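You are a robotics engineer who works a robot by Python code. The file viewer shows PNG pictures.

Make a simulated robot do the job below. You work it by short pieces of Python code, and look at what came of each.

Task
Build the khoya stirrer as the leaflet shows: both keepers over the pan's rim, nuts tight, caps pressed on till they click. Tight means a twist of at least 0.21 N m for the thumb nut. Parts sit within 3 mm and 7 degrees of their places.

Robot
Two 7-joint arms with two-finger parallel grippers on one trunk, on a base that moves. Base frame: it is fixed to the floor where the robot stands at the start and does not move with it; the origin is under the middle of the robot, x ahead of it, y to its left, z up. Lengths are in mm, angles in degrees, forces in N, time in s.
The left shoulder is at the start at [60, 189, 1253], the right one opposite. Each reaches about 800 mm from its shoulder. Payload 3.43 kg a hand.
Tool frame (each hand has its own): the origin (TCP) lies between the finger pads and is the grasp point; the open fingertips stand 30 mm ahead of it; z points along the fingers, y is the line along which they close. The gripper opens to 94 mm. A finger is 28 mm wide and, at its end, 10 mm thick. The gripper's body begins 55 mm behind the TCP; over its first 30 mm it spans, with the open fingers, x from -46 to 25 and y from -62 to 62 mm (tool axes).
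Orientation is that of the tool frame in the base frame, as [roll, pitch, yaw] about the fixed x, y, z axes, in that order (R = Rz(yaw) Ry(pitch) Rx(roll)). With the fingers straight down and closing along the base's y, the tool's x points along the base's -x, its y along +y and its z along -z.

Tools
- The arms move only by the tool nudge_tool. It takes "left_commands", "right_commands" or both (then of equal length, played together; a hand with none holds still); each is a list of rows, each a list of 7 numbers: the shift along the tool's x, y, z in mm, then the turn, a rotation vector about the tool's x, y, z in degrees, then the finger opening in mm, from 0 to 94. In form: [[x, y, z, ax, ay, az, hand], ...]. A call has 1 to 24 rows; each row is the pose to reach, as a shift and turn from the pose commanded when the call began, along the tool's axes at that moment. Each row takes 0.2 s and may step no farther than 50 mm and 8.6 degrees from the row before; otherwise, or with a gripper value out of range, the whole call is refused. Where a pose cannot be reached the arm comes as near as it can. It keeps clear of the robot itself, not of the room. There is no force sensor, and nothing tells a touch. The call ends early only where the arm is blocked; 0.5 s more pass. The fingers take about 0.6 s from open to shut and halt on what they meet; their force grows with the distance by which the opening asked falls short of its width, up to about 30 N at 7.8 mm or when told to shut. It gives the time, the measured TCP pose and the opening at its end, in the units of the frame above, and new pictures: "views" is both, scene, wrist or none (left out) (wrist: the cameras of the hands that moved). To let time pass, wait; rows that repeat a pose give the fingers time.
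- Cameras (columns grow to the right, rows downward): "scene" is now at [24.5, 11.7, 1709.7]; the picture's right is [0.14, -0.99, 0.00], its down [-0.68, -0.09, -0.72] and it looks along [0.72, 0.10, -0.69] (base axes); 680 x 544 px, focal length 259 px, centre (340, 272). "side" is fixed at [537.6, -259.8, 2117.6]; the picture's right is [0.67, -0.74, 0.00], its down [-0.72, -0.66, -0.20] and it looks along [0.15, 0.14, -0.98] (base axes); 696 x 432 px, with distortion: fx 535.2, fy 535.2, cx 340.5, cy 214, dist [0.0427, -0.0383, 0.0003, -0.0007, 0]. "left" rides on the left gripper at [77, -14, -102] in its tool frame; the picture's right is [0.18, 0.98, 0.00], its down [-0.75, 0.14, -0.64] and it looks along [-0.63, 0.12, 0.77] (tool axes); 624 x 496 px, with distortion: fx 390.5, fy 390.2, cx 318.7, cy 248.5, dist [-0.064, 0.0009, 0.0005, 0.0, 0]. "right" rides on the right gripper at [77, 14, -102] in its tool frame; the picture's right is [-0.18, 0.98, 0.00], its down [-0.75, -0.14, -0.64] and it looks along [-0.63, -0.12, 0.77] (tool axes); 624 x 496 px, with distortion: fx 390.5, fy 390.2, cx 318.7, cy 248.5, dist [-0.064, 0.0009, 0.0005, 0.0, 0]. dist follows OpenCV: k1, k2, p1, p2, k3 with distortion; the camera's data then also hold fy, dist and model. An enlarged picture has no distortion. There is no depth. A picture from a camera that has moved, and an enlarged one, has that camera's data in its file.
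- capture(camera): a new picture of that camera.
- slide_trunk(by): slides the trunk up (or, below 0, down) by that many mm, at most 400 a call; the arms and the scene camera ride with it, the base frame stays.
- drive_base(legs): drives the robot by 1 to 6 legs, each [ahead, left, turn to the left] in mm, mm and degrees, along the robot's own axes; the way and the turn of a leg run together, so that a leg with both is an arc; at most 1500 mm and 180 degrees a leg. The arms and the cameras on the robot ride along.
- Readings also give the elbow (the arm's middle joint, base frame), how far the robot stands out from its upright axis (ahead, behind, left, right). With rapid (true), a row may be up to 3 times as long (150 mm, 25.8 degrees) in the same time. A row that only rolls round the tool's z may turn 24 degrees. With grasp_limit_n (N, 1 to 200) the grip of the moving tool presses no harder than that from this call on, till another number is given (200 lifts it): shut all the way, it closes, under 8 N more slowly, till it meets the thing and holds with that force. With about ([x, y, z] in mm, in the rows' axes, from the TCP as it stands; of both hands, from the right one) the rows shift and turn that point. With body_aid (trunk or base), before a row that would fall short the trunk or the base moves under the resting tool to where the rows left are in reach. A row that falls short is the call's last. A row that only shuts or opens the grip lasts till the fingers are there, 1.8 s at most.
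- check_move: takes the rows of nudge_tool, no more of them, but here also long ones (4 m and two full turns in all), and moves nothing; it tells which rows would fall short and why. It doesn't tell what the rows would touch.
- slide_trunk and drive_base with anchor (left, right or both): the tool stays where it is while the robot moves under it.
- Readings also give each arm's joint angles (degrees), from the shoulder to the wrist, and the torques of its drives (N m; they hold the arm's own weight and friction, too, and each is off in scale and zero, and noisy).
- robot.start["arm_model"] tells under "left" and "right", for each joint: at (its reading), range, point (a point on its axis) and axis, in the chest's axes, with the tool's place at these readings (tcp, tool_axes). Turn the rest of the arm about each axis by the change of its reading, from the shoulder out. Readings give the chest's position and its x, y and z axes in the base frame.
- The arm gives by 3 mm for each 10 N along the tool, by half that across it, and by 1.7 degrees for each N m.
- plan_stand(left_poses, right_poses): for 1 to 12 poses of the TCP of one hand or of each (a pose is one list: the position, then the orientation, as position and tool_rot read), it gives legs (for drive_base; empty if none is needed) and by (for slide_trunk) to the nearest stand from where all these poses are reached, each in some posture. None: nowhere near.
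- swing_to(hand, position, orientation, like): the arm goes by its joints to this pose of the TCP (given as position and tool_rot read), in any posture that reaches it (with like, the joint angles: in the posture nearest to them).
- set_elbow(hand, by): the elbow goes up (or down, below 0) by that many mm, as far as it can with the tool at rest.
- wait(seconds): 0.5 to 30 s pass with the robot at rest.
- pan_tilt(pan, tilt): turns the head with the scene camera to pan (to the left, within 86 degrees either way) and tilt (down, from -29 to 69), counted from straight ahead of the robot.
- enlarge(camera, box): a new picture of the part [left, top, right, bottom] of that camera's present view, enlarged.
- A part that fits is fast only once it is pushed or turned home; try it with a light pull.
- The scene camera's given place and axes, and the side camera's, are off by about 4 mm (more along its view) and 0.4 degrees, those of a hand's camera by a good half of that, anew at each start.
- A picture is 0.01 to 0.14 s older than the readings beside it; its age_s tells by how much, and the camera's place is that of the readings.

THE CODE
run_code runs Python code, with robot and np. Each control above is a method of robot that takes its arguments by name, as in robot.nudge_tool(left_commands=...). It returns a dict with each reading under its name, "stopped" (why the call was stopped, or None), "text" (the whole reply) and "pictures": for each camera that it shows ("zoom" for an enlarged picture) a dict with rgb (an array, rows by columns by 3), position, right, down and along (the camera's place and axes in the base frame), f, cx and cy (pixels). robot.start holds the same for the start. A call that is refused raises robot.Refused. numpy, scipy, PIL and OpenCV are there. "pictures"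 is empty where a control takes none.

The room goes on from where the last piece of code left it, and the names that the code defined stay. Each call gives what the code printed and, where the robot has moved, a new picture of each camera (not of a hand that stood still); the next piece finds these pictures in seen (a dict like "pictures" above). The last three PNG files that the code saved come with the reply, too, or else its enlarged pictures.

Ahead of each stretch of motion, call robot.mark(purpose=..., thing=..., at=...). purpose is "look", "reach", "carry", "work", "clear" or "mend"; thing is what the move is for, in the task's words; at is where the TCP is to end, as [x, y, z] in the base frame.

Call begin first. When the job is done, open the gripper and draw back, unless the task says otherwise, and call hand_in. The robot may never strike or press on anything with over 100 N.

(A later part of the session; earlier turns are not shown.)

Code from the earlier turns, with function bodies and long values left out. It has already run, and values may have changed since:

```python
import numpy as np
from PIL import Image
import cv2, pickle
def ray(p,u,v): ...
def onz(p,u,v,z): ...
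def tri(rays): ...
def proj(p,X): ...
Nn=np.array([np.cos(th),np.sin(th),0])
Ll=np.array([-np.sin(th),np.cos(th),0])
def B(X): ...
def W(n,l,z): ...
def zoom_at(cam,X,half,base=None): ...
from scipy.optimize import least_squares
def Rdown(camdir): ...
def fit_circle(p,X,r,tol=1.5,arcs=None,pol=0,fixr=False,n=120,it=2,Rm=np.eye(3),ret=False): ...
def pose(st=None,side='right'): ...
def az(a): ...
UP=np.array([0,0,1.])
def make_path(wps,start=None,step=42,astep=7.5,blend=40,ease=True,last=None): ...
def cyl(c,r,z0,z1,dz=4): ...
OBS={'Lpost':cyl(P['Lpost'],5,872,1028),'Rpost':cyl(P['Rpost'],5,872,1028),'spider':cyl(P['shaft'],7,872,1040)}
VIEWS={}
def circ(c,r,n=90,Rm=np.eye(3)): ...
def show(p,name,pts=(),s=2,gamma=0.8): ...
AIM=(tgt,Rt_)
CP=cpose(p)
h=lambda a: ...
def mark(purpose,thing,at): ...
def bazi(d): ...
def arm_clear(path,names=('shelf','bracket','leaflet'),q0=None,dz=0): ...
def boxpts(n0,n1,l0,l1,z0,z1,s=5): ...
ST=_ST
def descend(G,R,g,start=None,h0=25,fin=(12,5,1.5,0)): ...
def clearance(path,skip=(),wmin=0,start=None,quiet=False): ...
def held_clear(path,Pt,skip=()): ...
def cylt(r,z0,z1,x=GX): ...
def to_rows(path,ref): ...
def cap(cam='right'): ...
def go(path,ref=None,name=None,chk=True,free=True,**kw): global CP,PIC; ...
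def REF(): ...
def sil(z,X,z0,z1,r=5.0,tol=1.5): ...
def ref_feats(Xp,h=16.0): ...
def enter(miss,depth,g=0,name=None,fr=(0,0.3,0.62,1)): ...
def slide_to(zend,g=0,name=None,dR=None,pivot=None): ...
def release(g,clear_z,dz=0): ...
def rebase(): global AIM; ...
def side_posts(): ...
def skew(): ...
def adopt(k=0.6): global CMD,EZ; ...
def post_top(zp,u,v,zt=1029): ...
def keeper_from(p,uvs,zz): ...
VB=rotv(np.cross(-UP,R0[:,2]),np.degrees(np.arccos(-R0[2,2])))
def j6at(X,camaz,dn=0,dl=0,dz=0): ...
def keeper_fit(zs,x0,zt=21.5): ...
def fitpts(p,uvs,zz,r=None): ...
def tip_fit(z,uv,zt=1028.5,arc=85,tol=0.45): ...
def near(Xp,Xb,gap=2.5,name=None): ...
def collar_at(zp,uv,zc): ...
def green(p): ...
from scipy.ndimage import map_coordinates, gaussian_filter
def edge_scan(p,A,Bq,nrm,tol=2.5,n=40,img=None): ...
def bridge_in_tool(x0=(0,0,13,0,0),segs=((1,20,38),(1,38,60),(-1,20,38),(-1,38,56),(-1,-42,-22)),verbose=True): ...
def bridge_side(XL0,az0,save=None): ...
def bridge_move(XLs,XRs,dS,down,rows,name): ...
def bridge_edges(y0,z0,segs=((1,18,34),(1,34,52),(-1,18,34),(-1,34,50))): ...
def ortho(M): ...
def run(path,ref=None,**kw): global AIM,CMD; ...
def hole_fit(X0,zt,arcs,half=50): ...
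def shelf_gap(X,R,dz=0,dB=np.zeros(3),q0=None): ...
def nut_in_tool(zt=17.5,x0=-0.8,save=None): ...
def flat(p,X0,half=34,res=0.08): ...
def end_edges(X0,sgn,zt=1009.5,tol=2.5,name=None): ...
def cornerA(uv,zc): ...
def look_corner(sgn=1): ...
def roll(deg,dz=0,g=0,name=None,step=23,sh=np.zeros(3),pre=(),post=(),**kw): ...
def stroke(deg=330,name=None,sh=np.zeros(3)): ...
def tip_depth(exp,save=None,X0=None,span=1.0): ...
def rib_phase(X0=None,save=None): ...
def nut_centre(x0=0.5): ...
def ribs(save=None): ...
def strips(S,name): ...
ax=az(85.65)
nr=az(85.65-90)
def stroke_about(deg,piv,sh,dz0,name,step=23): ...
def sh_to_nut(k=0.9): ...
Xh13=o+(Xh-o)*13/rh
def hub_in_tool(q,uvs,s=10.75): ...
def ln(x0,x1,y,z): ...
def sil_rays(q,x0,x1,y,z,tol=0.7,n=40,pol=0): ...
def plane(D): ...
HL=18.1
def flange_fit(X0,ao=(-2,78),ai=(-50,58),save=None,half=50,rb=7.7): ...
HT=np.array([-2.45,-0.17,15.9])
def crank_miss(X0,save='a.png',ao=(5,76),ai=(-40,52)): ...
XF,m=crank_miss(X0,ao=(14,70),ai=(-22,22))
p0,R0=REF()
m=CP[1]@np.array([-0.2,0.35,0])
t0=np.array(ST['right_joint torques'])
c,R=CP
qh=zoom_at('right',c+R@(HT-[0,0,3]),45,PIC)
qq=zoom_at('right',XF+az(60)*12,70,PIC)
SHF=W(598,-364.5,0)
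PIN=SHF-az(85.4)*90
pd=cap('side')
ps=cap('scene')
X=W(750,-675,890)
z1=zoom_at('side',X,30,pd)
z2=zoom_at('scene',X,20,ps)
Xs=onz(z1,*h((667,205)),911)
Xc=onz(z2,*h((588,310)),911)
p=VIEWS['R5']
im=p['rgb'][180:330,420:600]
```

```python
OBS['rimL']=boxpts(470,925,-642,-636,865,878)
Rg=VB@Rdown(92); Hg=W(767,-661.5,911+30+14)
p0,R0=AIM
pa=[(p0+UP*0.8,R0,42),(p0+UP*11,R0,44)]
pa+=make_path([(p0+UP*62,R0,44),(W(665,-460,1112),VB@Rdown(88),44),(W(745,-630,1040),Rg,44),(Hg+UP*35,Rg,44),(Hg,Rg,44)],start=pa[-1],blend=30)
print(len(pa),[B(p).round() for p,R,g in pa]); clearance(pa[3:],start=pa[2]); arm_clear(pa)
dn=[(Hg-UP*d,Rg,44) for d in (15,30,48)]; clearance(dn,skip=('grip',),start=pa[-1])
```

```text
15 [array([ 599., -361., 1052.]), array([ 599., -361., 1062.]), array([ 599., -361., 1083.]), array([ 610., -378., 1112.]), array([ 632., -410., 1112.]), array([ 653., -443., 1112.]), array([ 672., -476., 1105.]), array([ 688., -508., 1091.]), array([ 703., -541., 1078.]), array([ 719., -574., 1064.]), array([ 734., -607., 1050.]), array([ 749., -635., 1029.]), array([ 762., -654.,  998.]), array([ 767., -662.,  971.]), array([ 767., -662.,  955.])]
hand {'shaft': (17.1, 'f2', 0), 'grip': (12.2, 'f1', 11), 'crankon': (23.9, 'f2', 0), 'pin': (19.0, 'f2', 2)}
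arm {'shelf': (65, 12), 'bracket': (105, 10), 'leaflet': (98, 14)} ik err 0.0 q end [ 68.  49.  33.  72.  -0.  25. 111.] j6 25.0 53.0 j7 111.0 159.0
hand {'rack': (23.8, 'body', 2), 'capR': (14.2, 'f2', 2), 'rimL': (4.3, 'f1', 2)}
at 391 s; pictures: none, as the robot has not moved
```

```python
pa=[(p0+UP*0.8,R0,42),(p0+UP*11,R0,44)]
pa+=make_path([(p0+UP*66,R0,44),(W(675,-455,1118),VB@Rdown(88),44),(W(745,-630,1040),Rg,44),(Hg+UP*35,Rg,44),(Hg,Rg,44)],start=pa[-1],blend=30)
clearance(pa[3:],start=pa[2])
mark('reach','grip',Hg-UP*46); go(pa,ref=AIM,name='griphover')
q=zoom_at('right',W(767,-661.5,897),85,PIC); VIEWS['gripA']=q; show(q,'a.png',[circ(W(767,-661.5,911),12)],2,0.7)
pd=cap('side'); ps=cap('scene'); X=W(594,-410,1045)
z1=zoom_at('side',X,55,pd); z2=zoom_at('scene',X,36,ps); show(z1,'b.png',[circ(PIN+UP*1080,4)],2); show(z2,'c.png',[circ(PIN+UP*1080,4)],2)
```

```text
hand {'shaft': (18.2, 'f2', 0), 'grip': (12.2, 'f1', 11), 'crankon': (25.1, 'f2', 0), 'pin': (27.2, 'f2', 2)}
t 394.5 at [ 766.83 -662.03  955.05] off aim [-0.17 -0.53  0.05] e [-2.49  1.24  1.46] tcp-cmd [-2.73  2.71  0.73] rot [-0.07 -0.18 -0.02] w 44.2 
 q [67.6, 48.8, 33.8, 72.5, -0.4, 24.9, 111.1] tq [-0.28, -13.7, -8.76, -3.78, -0.13, -0.09, -0.04]
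at 394 s; pictures: scene, right, side, a.png, b.png, c.png
```

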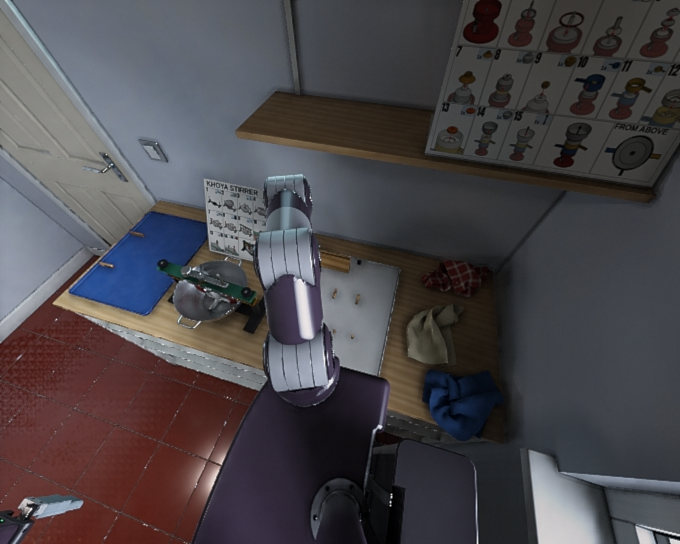

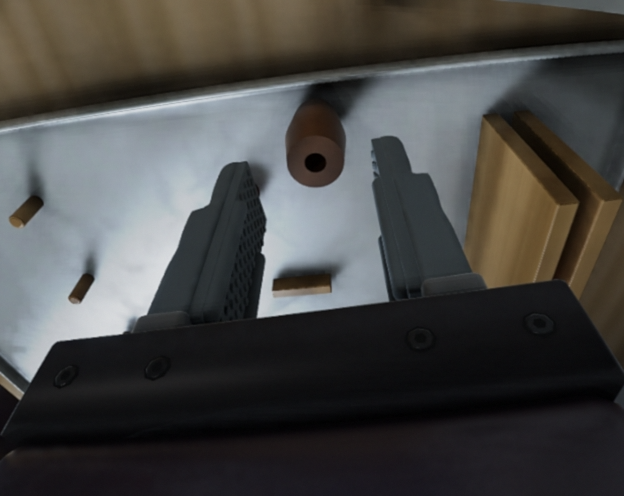

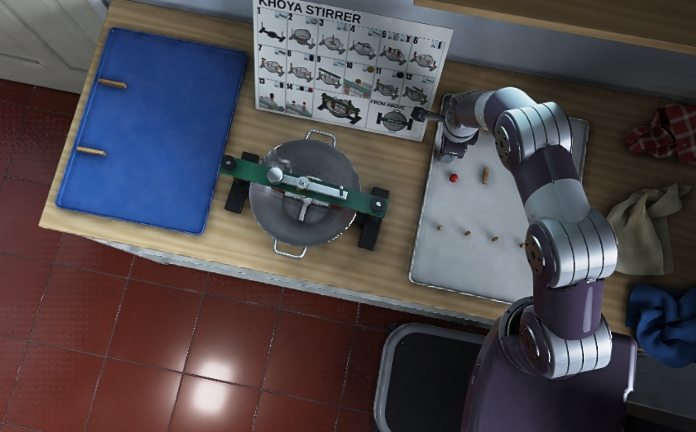

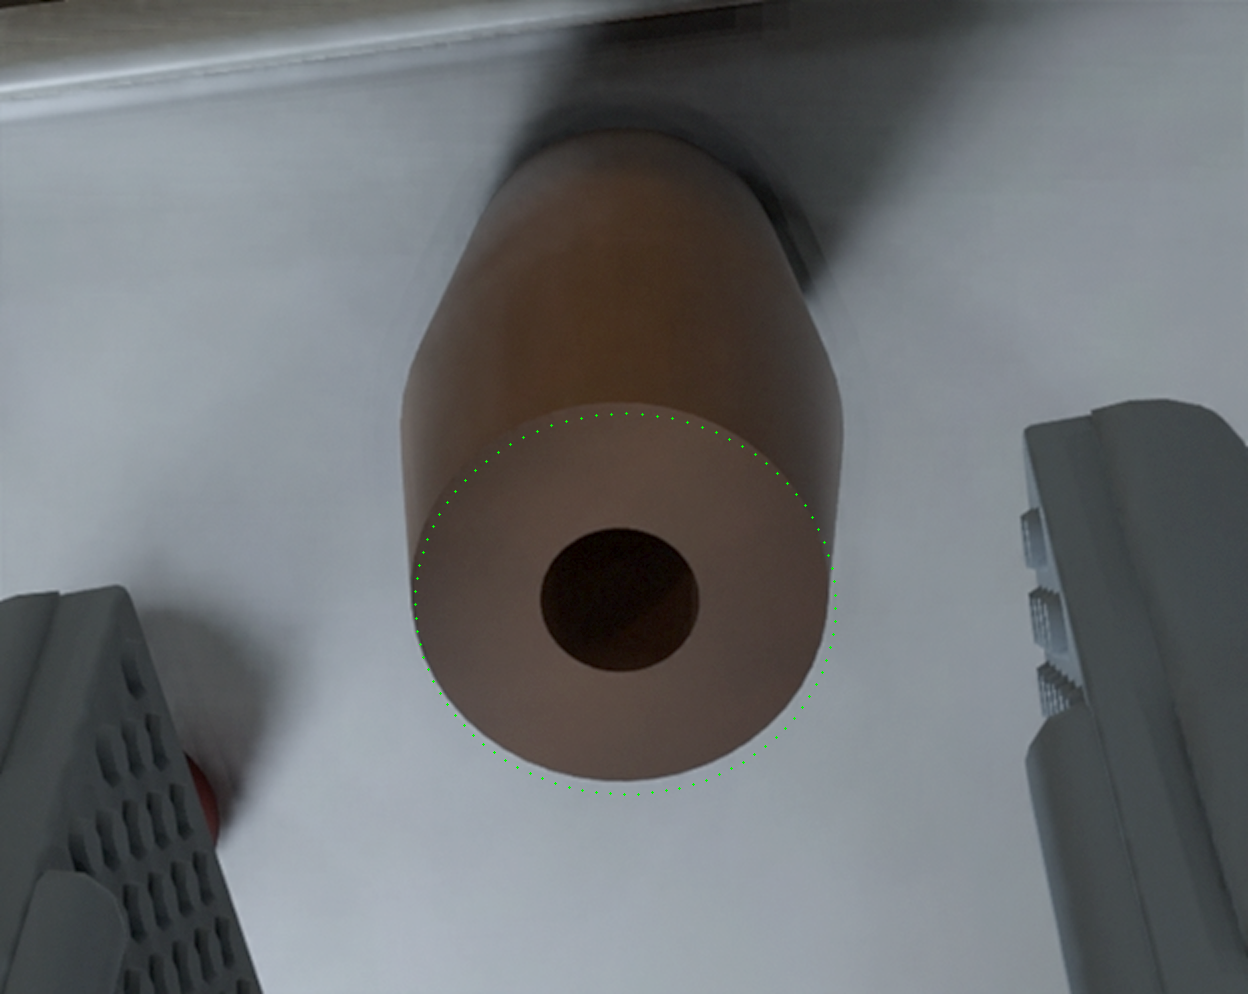

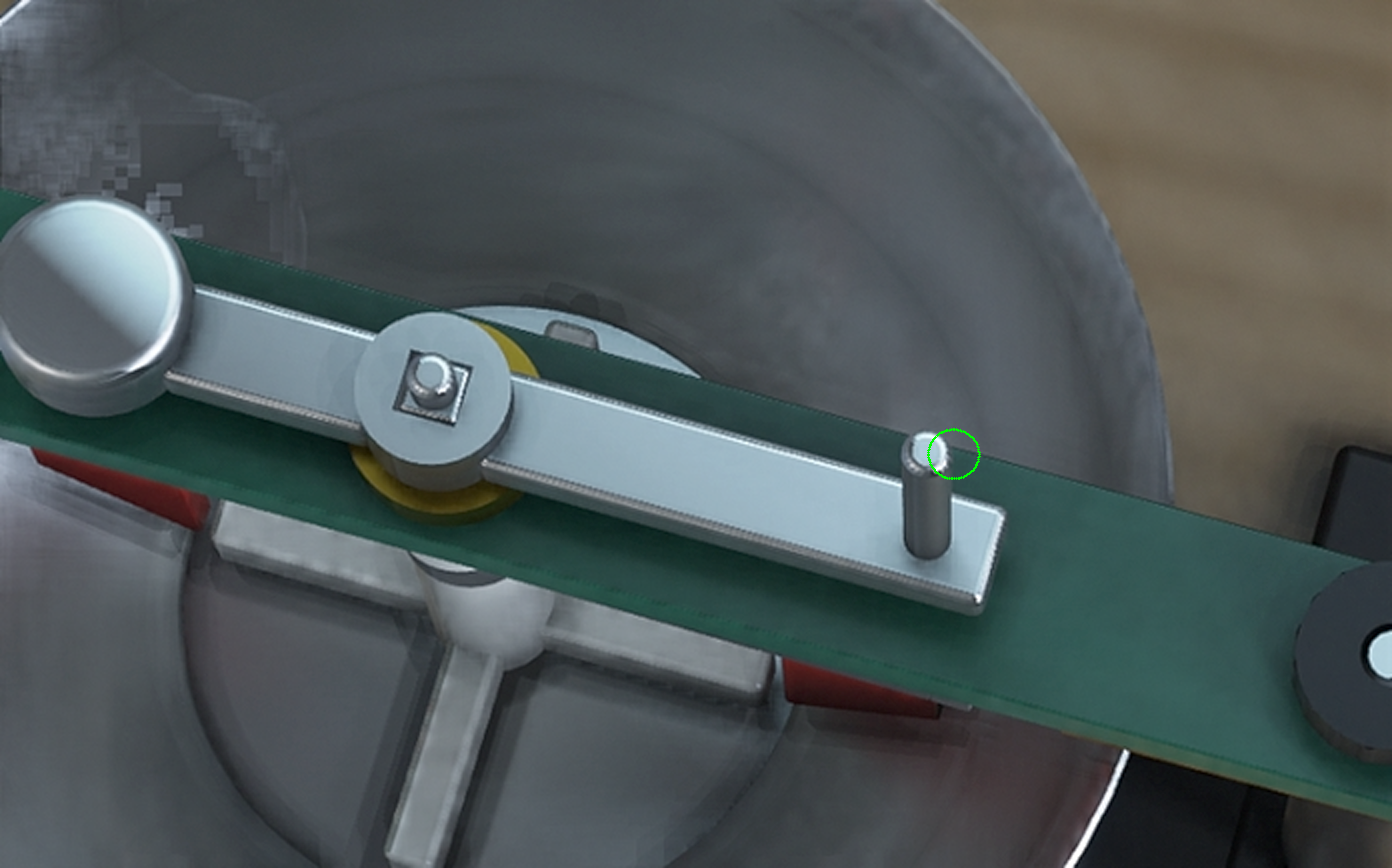

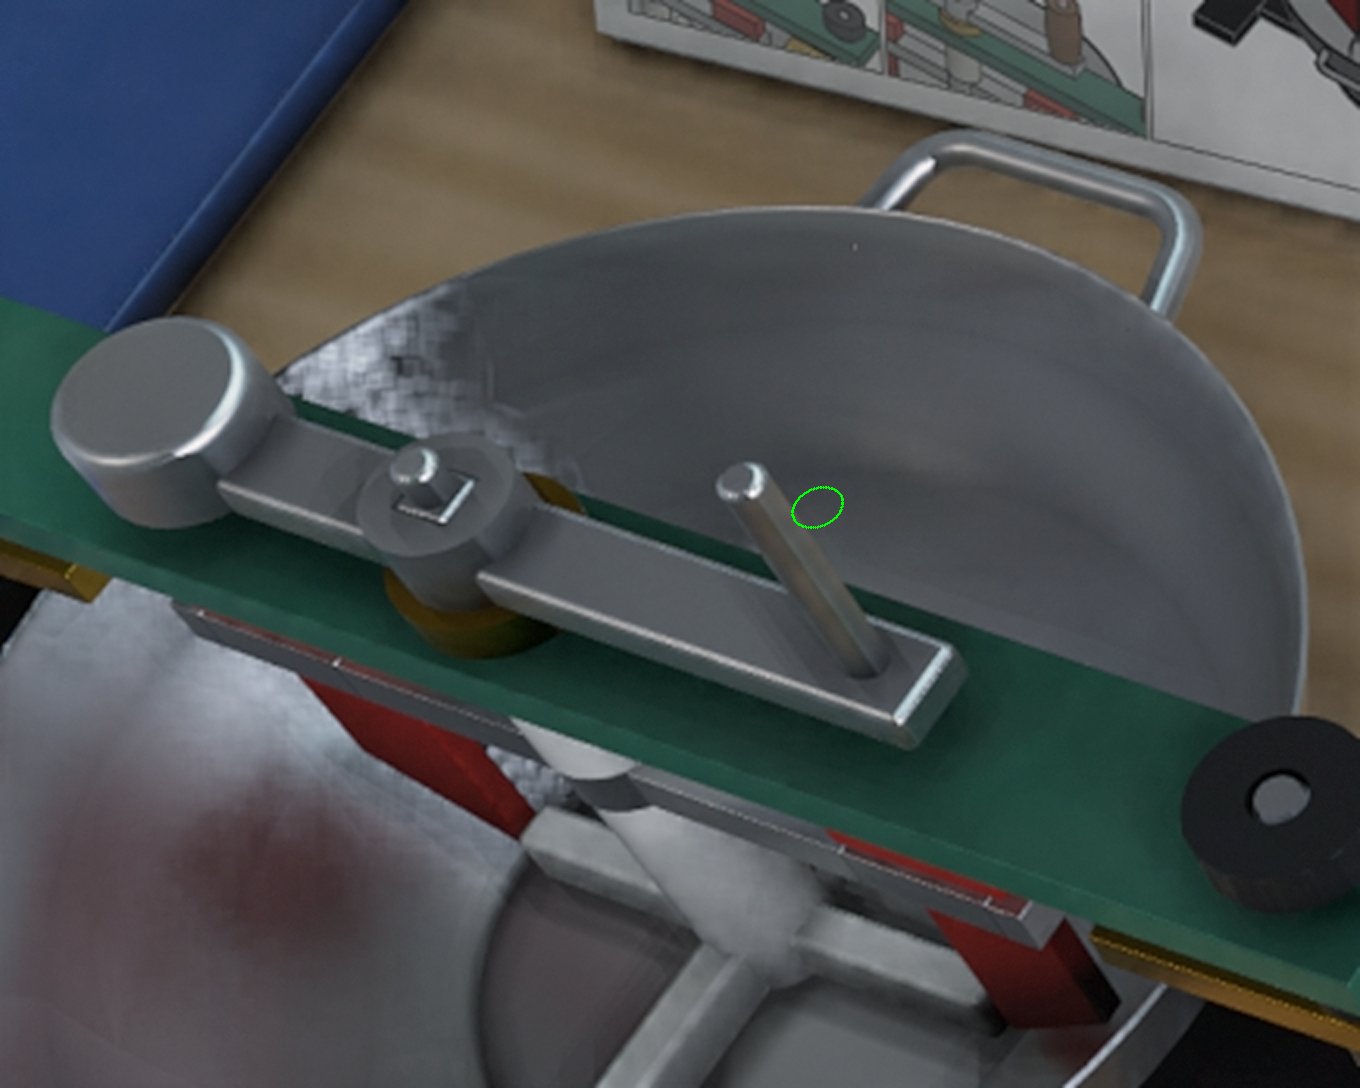

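```python
def rel_tri(pairs,ref_pair,Xref):
    sh=[Xref-onz(z,*h(u),Xref[2]) for z,u in zip((z1,z2),ref_pair)]; out={}
    for k,(a,b) in pairs.items():
        rs=[(ray(z,*h(u))[0]+s,ray(z,*h(u))[1]) for z,u,s in zip((z1,z2),(a,b),sh)]; X,e=tri(rs); out[k]=X; print(k,B(X),e)
    return out
TIP=W(598,-364.5,1046.3)
o=rel_tri({'pintip':((926,451),(741,480)),'pinbase':((928,535),(864,658)),'nutRtip':((1393,655),(1281,799)),'cw':((92,285),(142,388))},((431,373),(414,465)),TIP)
PT=o['pintip']; PBs=o['pinbase']
Xo,ro,e=fit_circle(q,W(766.7,-660.7,911),12,1.0,arcs=[(200,340)],it=3); Xi,ri,e2=fit_circle(q,Xo,4.55,0.8,it=3); oo=q['position']; print(B(Xo),ro,e,B(Xi),ri,e2); XG=oo+(Xi-oo)*12/ro; print('top',B(XG),'bore r',ri*12/ro)
for zz in (863,865,867):
    X_,r_,e_=fitpts(q,[(500,190),(540,152),(590,132),(630,128),(690,143),(750,188)],zz); print(zz,B(X_),round(r_,2),round(e_,2))
X_,r_,e_=fitpts(q,[(401,425),(843,425),(404,385),(838,385)],888); print(B(X_),r_)
print('rim',B(onz(q,*h((300,66)),878)),B(onz(q,*h((300,66)),874)))
```

```text
pintip [ 591.3  -448.3  1083.42] [0.06, 0.06]
pinbase [ 591.15 -448.72 1029.13] [0.03, 0.03]
nutRtip [ 587.56 -527.97 1022.48] [0.01, 0.01]
cw [ 602.16 -306.08 1042.87] [0.59, 0.59]
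[ 766.79 -660.69  911.  ] 11.862591977549876 0.007506602537434404 [ 766.79 -660.71  911.  ] 4.505034108919096 0.006578135427350862
top [ 766.64 -661.58  909.32] bore r 4.557217293601537
863 [ 766.84 -661.64  863.  ] 11.01 0.06
865 [ 766.97 -660.85  865.  ] 10.89 0.06
867 [ 767.1  -660.06  867.  ] 10.78 0.06
[ 766.75 -661.2   888.  ] 13.976547168226942
rim [ 750.15 -638.94  878.  ] [ 749.49 -640.15  874.  ]
at 394 s; pictures: none, as the robot has not moved
```

```python
OBS['pin']=cyl(np.r_[PT[:2],0],4,1028,1084)
GL=45.3; G=XG-UP*2.0; Rg=VB@Rdown(92)
pk=descend(G,Rg,42)+[(G,Rg,0),(G,Rg,0)]
Rp=VB@Rdown(88); Hp=PT+UP*(7+GL-2)
ca_=make_path([(G+UP*55,Rg,0),(W(715,-610,1075),VB@Rdown(91),0),(W(640,-510,1160),VB@Rdown(89),0),(Hp+UP*34,Rp,0),(Hp,Rp,0)],start=(G,Rg,0),step=42,blend=26)
print(len(ca_),[B(p).round() for p,R,g in ca_][-5:]); clearance(pk,skip=('grip',)); clearance(ca_,skip=('grip',),wmin=28,start=(G,Rg,28)); held_clear(ca_,cylt(14,-2,43.5,0),skip=('grip',)); arm_clear(pk+ca_)
print(robot.check_move(right_commands=to_rows(ca_,REF()))['text'])
```

```text
12 [array([ 654., -529., 1144.]), array([ 631., -499., 1161.]), array([ 606., -467., 1165.]), array([ 591., -448., 1150.]), array([ 591., -448., 1134.])]
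hand {'rack': (24.3, 'body', 4), 'capR': (14.5, 'f2', 2), 'rimL': (4.5, 'f1', 4)}
hand {'rack': (28.2, 'body', 0), 'capR': (19.2, 'f2', 0), 'pin': (22.3, 'f2', 11), 'rimL': (6.9, 'f1', 0)}
held {'pin': (11.8, 11), 'rimL': (10.2, 0)}
arm {'shelf': (72, 8), 'bracket': (112, 11), 'leaflet': (79, 6)} ik err 0.0 q end [ 30.  28.  26.  82.  -0.  44. 152.] j6 22.0 48.0 j7 111.0 152.0
every row is in reach
at 394 s; pictures: scene, side
```

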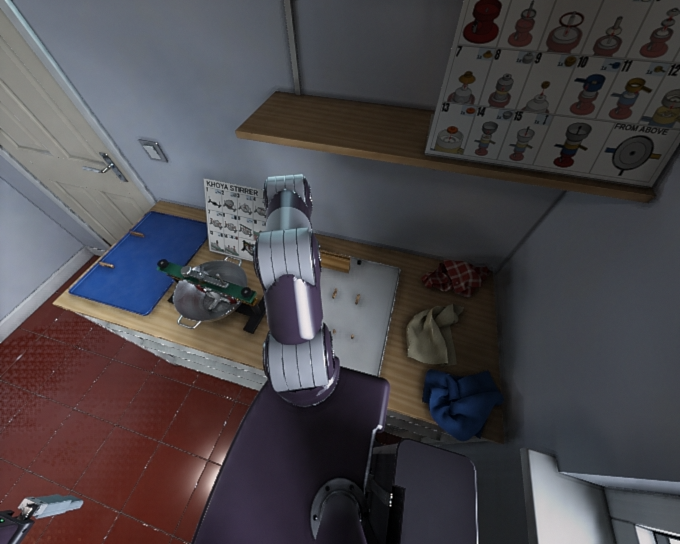

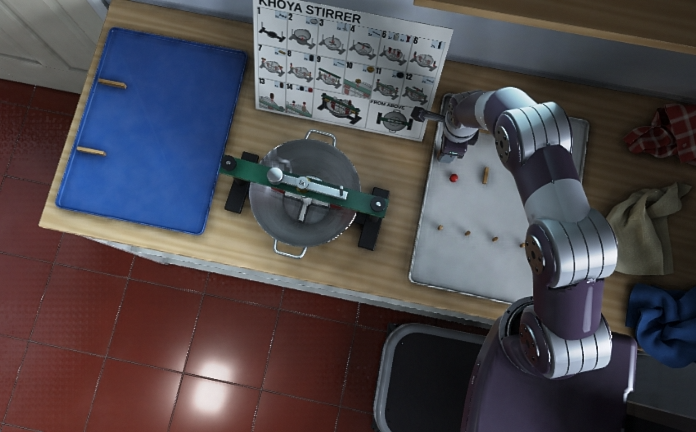

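```python
mark('reach','grip',G); run(pk,ref=REF(),views='none',quiet=True); print(ST['right_grip_width'],B(pose()[0]),ST['right_joint torques'])
assert 20<ST['right_grip_width']<30
del OBS['grip']
mark('carry','grip',Hp-UP*62); go(ca_,ref=AIM,name='pinhover')
c,R=CP
qg=zoom_at('right',c+R@np.array([0,0,18]),90,PIC); show(qg,'a.png',[circ(c+R@np.array([0,0,-2]),12),circ(c+R@np.array([0,0,43.3]),11)],2,0.6)
qp=zoom_at('right',PBs+UP*18,60,PIC); show(qp,'b.png',[circ(np.r_[PT[:2],1028.5],4)],2,0.8)
```

```text
24.8 [ 766.66 -660.25  907.4 ] [-0.14, -13.8, -8.46, -4.05, -0.02, -0.06, -0.07]
t 399.3 at [ 593.06 -448.01 1136.06] off aim [1.76 0.29 2.34] e [-0.74  1.53  3.32] tcp-cmd [-1.74  1.54  2.46] rot [ 0.13  0.13 -0.49] w 24.8 
 q [30.6, 27.1, 26.3, 81.7, 0.2, 44.7, 151.1] tq [0.03, -12.33, -9.65, -5.53, -0.08, -0.06, -0.04]
at 399 s; pictures: scene, right, side, a.png, b.png
```

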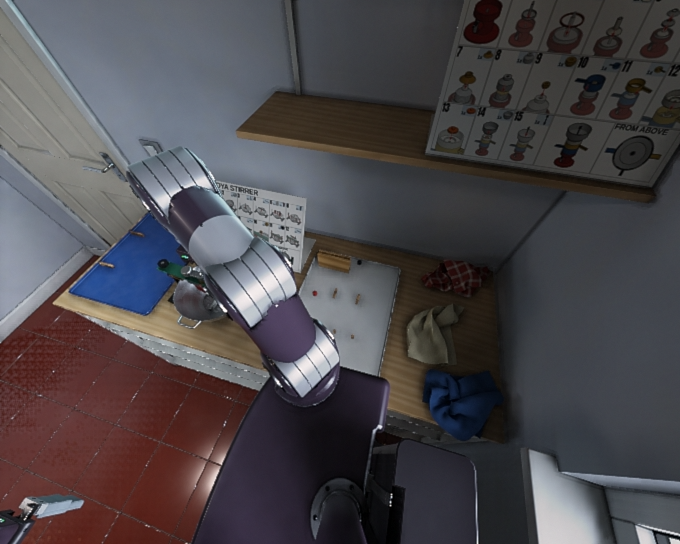

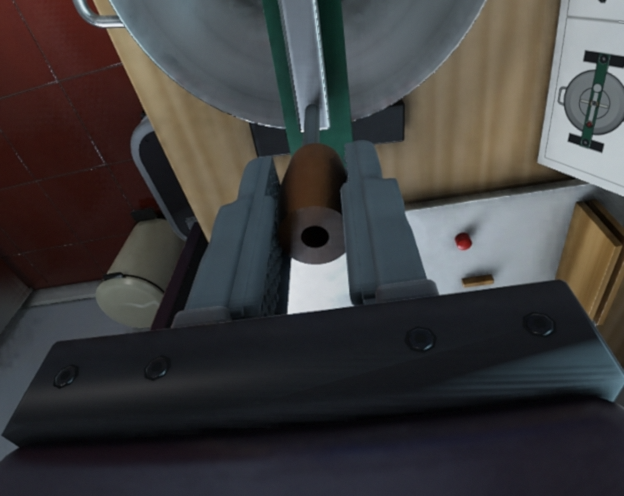

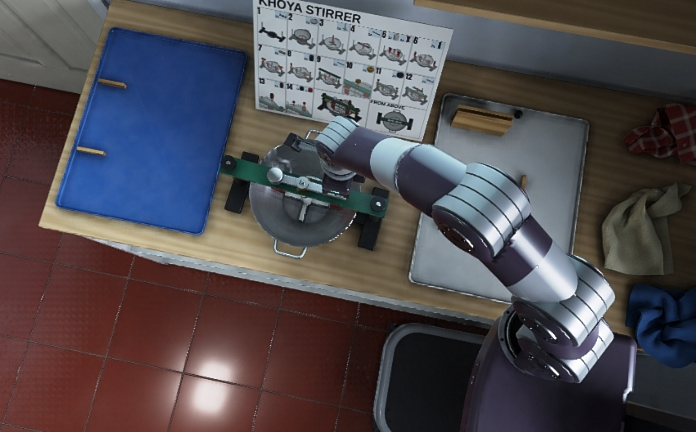

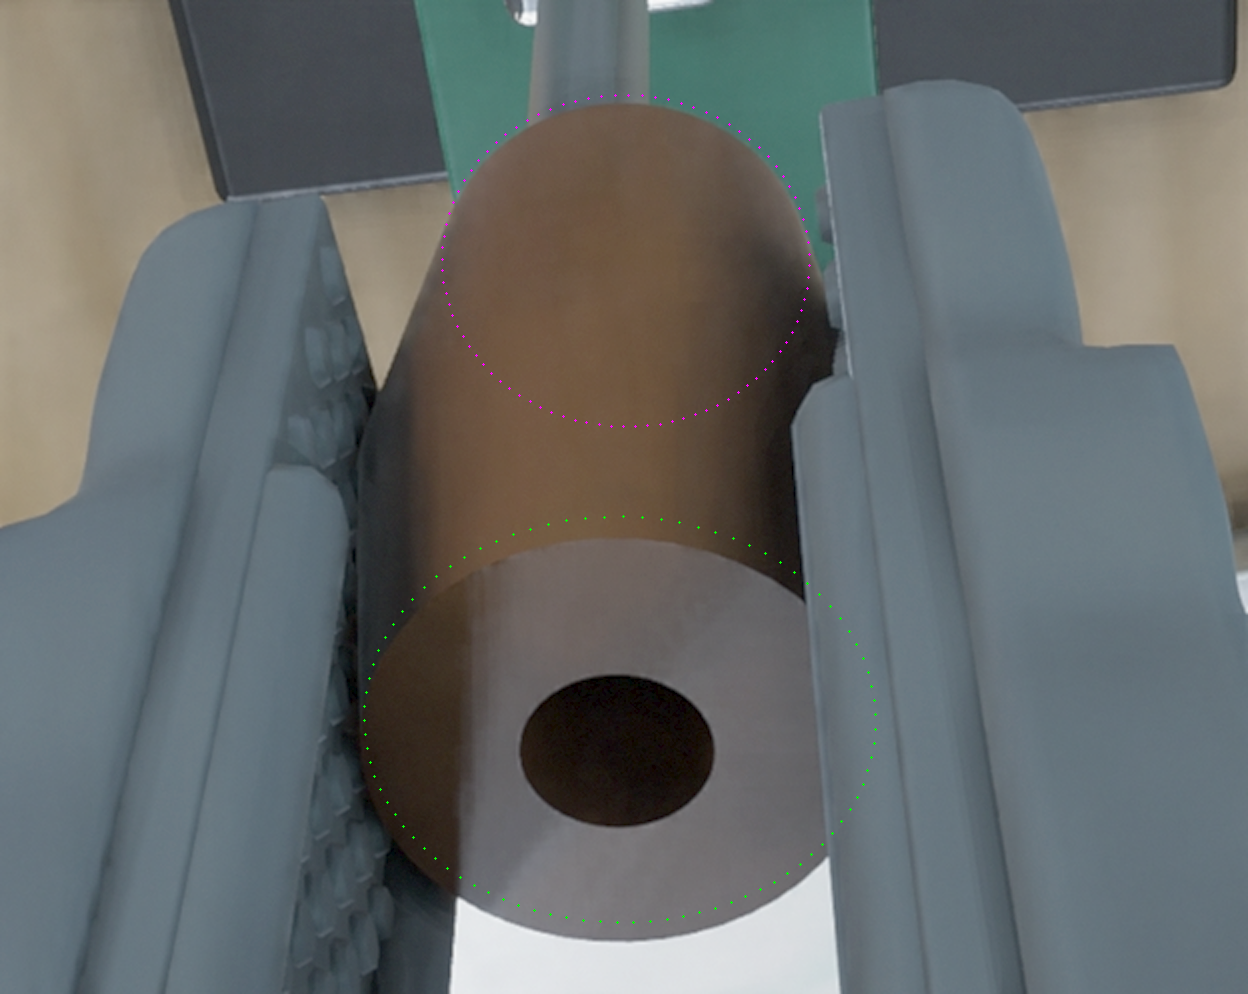

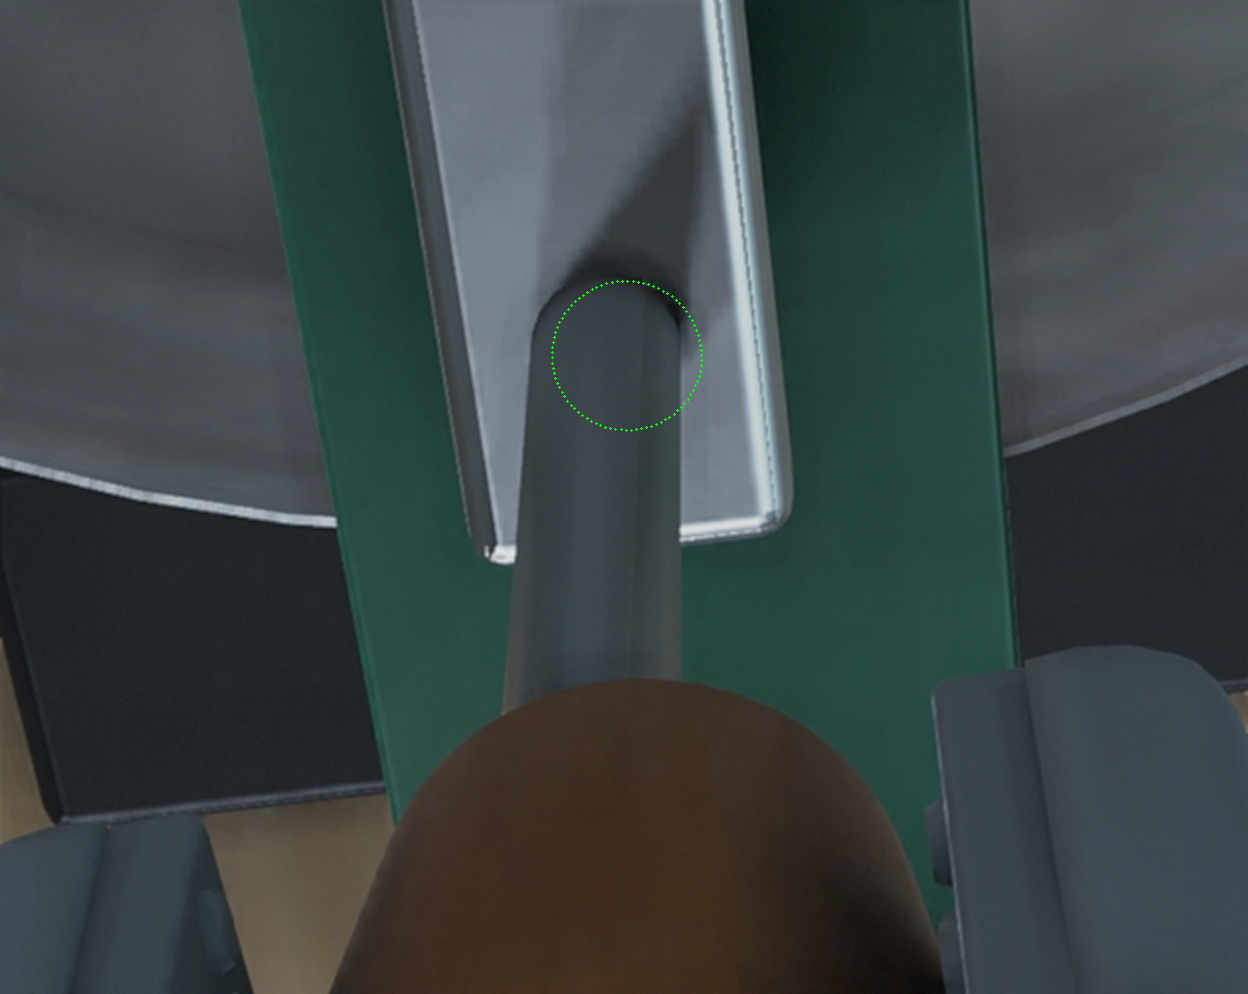

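```python
c,R=CP; ca=bazi(R[:,0])
qt=zoom_at('right',c+R@np.array([-1,0,-2]),50,PIC)
Xi,ri,e=fit_circle(qt,c+R@np.array([-1.2,0,-2]),4.557,1.2,it=3); Xo,ro,e2=fit_circle(qt,Xi,12,0.5,arcs=[(ca+150,ca+215),(ca-40,ca+20)],it=2); oo=qt['position']
GT=R.T@(oo+(Xi-oo)*4.557/ri-c); GT2=R.T@(oo+(Xi-oo)*12/ro-c); print('top',GT.round(2),GT2.round(2),e,e2)
GT=(GT+GT2)/2
Xb,rb_,e=fit_circle(qp,c+R@np.array([-0.4,0,GT[2]+45.3]),11,0.9,arcs=[(ca-50,ca+55)],fixr=True,it=3); GB=R.T@(Xb-c); print('bottom',GB.round(2),e)
# same fit on the tray picture, to learn its bias
qa=VIEWS['gripA']; Xb0,_,e=fit_circle(qa,XG-UP*45.3,11,0.9,arcs=[(92-50,92+55)],fixr=True,it=3); print('tray bottom-top',B(Xb0-XG),e)
def bridge_z(q,C,t0,t1):
    obs=[]
    for sg in (1,-1):
        obs+=[(sg,ray(q,*w)) for w in edge_scan(q,C+nr*20*sg+ax*t0,C+nr*20*sg+ax*t1,nr*sg,3.0,n=30)]
    def res(v):
        out=[]
        for sg,(o,d) in obs: Pq=o+d*(v[1]-0.15-o[2])/d[2]; out.append((Pq-C)@nr-v[0]-((Pq-C)@ax)*np.radians(v[2])-19.9*sg)
        return out
    s_=least_squares(res,[0,C[2],0],loss='cauchy',f_scale=0.05); print('bridge off,z,yaw',s_.x.round(2),len(obs),np.median(np.abs(s_.fun)).round(3)); return s_.x
bz=bridge_z(qp,np.r_[PT[:2],1009.5],-20,12)
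qz=zoom_at('right',np.r_[PT[:2],1028.5]-az(0)*1,24,PIC); show(qz,'a.png',[],2,0.7)
```

```text
top [-0.27 -0.15 -3.22] [-0.55 -0.21 -2.86] 0.007156385147138344 0.007224086601324231
bottom [-0.03 -0.03 42.26] 0.00979406309978792
tray bottom-top [ -0.09   0.14 -45.3 ] 0.05035772752461121
bridge off,z,yaw [   0.24 1011.28    0.41] 57 0.02
at 399 s; pictures: a.png
```

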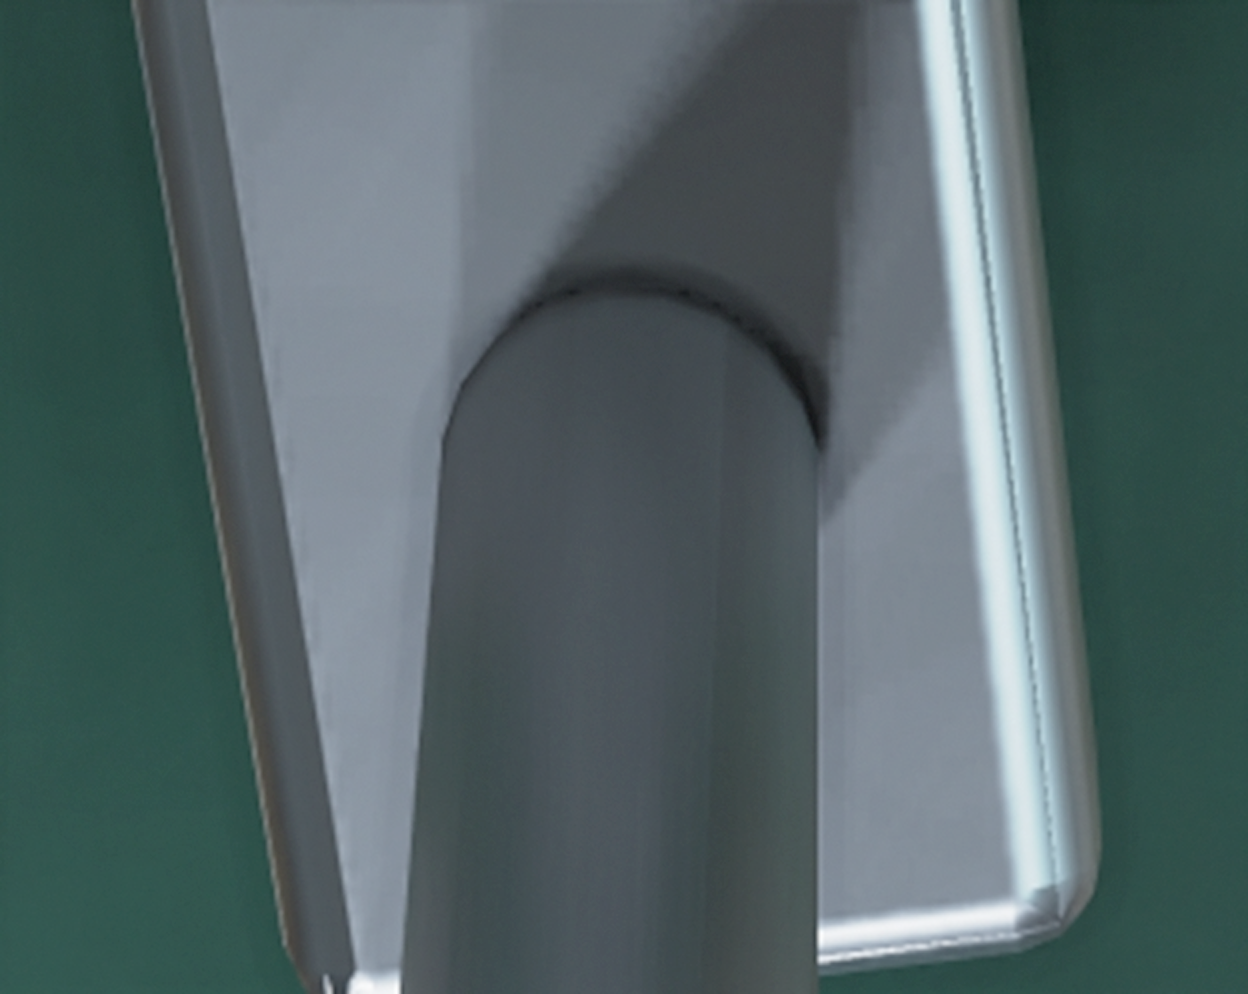

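```python
def oncyl(q,uv,Xc,r):
    o,d=ray(q,*h(uv)); a=d[:2]@d[:2]; b=2*d[:2]@(o-Xc)[:2]; c_=(o-Xc)[:2]@(o-Xc)[:2]-r*r; t=(-b-np.sqrt(b*b-4*a*c_))/(2*a); return o+d*t
print('bar top under hub top',oncyl(VIEWS['hubB'],(630,135),Xh13,13)[2]-Xh13[2])
BARZ=9+18.1+(oncyl(VIEWS['hubB'],(630,135),Xh13,13)[2]-Xh13[2])
zb=bz[1]+BARZ
Xp,r_,e=fitpts(qz,[(444,440),(462,385),(520,320),(600,290),(690,297),(765,345),(805,405)],zb,4.0); print(B(Xp),e,fitpts(qz,[(444,440),(462,385),(520,320),(600,290),(690,297),(765,345),(805,405)],zb)[1])
s,o_,sl,wd,e2=sil(qp,Xp,zb+3,zb+40,r=4.0,tol=0.8); print('side',o_,sl,wd,e2)
tipz=bz[1]+(1083.4-1009.5); Xt=np.r_[Xp[:2],tipz]+s*(o_+sl*(0.5+(tipz-zb-40)/37))
c,R=CP; GBc=np.array([-0.15,-0.1,GB[2]]); m=Xt-(c+R@GBc); print('tip',B(Xt),'miss',B(m),'tool',R.T@m,'axis',B(R@(GB-GT)))
```

```text
bar top under hub top -8.132598200173675
[ 590.49 -447.13 1030.24] 0.023996308901369723 3.9789501208872116
side -0.00277843146627902 0.08339265766640516 7.92464742657586 0.01274523972869639
tip [ 590.56 -447.15 1085.18] miss [-2.34  0.92 -8.63] tool [ 0.84 -2.35  8.63] axis [  0.09   0.47 -45.3 ]
at 399 s; pictures: none, as the robot has not moved
```

```python
p0,R0=REF(); mm=np.r_[m[:2],0]
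go([(p0+mm*0.7-UP*1.2,R0,0),(p0+mm-UP*4.2,R0,0),(p0+mm-UP*6.3,R0,0)],ref=REF(),chk=False,name='pin2')
def pin_miss(Xp0,Gb,top=40,save='a.png'):
    q=zoom_at('right',Xp0+UP*10,60,PIC); bz=bridge_z(q,np.r_[Xp0[:2],Xp0[2]-BARZ],-16,14); zb=bz[1]+BARZ; ca=bazi(CP[1][:,0])
    o=q['position']; X0=Xp0.copy(); X0[2]=zb
    s,o_,sl,wd,e2=sil(q,X0,zb+3,zb+top,r=4.0,tol=2.0); X0=X0+s*(o_-sl/2)
    qz=zoom_at('right',X0,24,PIC)
    # foot: dark contact line on the camera side
    g=gaussian_filter(qz['rgb'].astype(float).sum(2),1.5); a=np.radians(ca+np.linspace(-25,45,21)); D=np.outer(np.cos(a),Nn)+np.outer(np.sin(a),Ll); v=np.cross(s,UP); ts=np.arange(-2.5,2.5,0.03)
    sc=[np.mean(map_coordinates(g,proj(qz,X0+v*t+D*4.02).T[::-1],order=1)) for t in ts]; X0=X0+v*ts[int(np.argmin(sc))]
    s,o_,sl,wd,e2=sil(q,X0,zb+3,zb+top,r=4.0,tol=0.6); tipz=bz[1]+73.9; Xt=np.r_[X0[:2],tipz]+s*(o_+sl*(0.5+(tipz-zb-top)/(top-3)))
    c,R=CP; m=Xt-(c+R@Gb); print('foot',B(X0),'tip',B(Xt),'w',round(wd,2),'miss',B(m)); show(qz,save,[circ(X0,4)],2,0.7); return X0,m
Xp,m=pin_miss(Xp,GBc,top=32)
```

```text
t 400.1 at [ 590.2  -446.43 1129.66] off aim [-0.52  0.66 -0.1 ] e [-1.26  2.19  3.22] tcp-cmd [-3.04  1.19  3.36] rot [ 0.03 -0.04 -0.37] w 24.8 
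 q [30.3, 27.6, 26.7, 81.7, 0.2, 43.9, 151.4] tq [-0.1, -11.66, -9.99, -6.17, -0.06, -0.03, -0.04]
bridge off,z,yaw [   1.25 1010.36    0.68] 57 0.017
foot [ 590.6  -445.88 1029.32] tip [ 590.62 -445.89 1084.26] w 7.93 miss [ 0.52  0.72 -3.15]
at 400 s; pictures: scene, right, side, a.png
```

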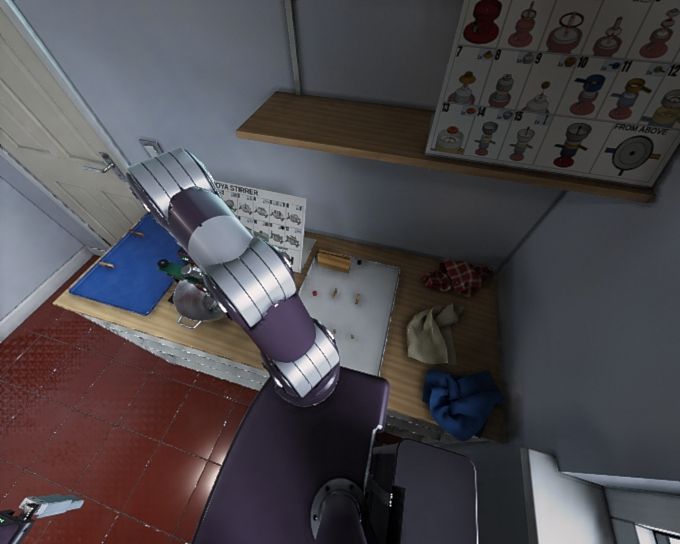

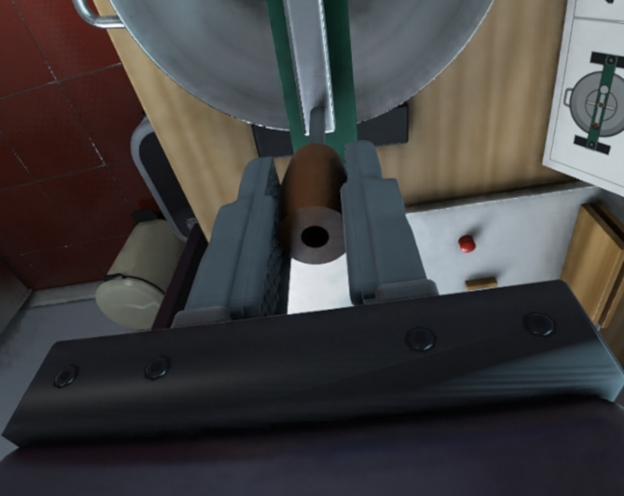

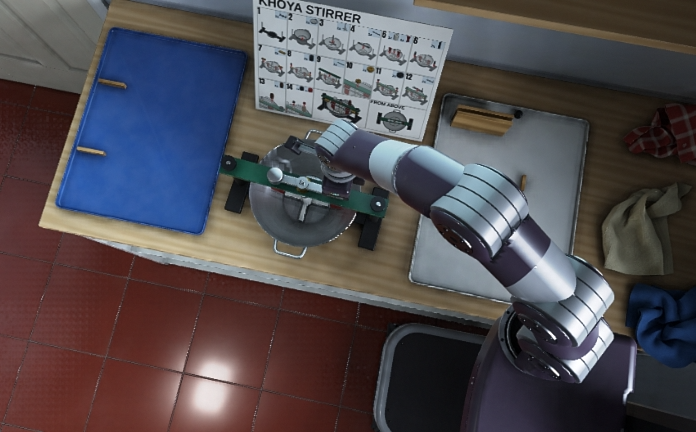

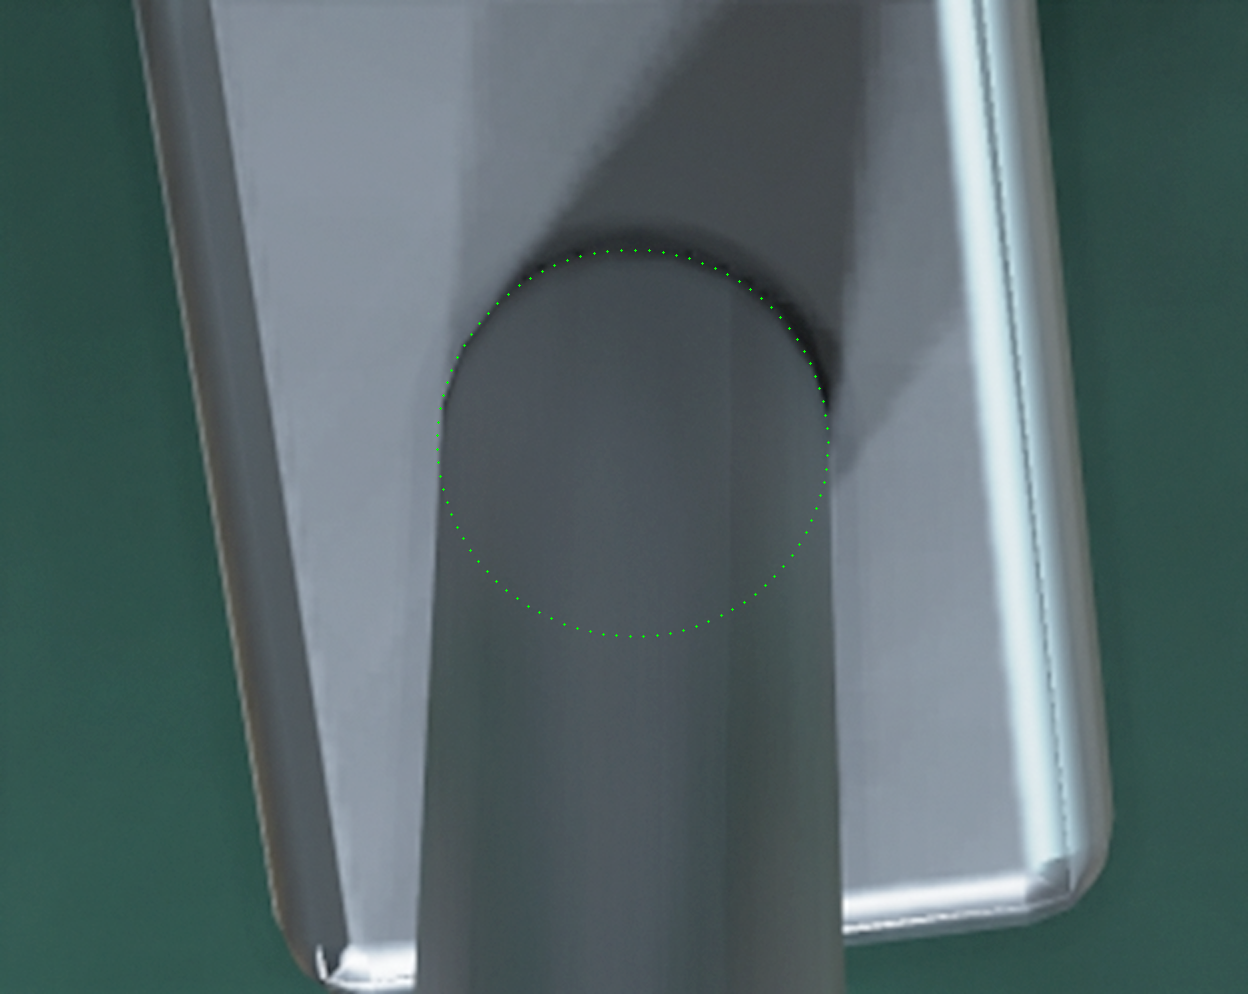

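```python
lag,dt=enter(m*0.9,7.2,0,'pin3')
Xp,m=pin_miss(Xp,GBc,top=24)
```

```text
t 401.5 at [ 587.98 -447.68 1120.73] off aim [-2.69 -1.9  -1.73] e [-3.95  0.29  2.48] tcp-cmd [-3.52  1.48  0.86] rot [ 0.06  0.07 -0.43] w 24.8 
 q [30.1, 28.3, 27.3, 81.7, 0.2, 42.6, 151.6] tq [-0.12, -12.28, -9.55, -5.63, -0.08, -0.05, -0.03]
lag 2.0 dtq [-0.62  0.44  0.54]
bridge off,z,yaw [  -0.09 1010.01    0.52] 57 0.017
foot [ 590.1  -447.88 1028.98] tip [ 589.49 -447.76 1083.91] w 7.61 miss [1.63 0.02 5.44]
at 402 s; pictures: scene, right, side, a.png
```

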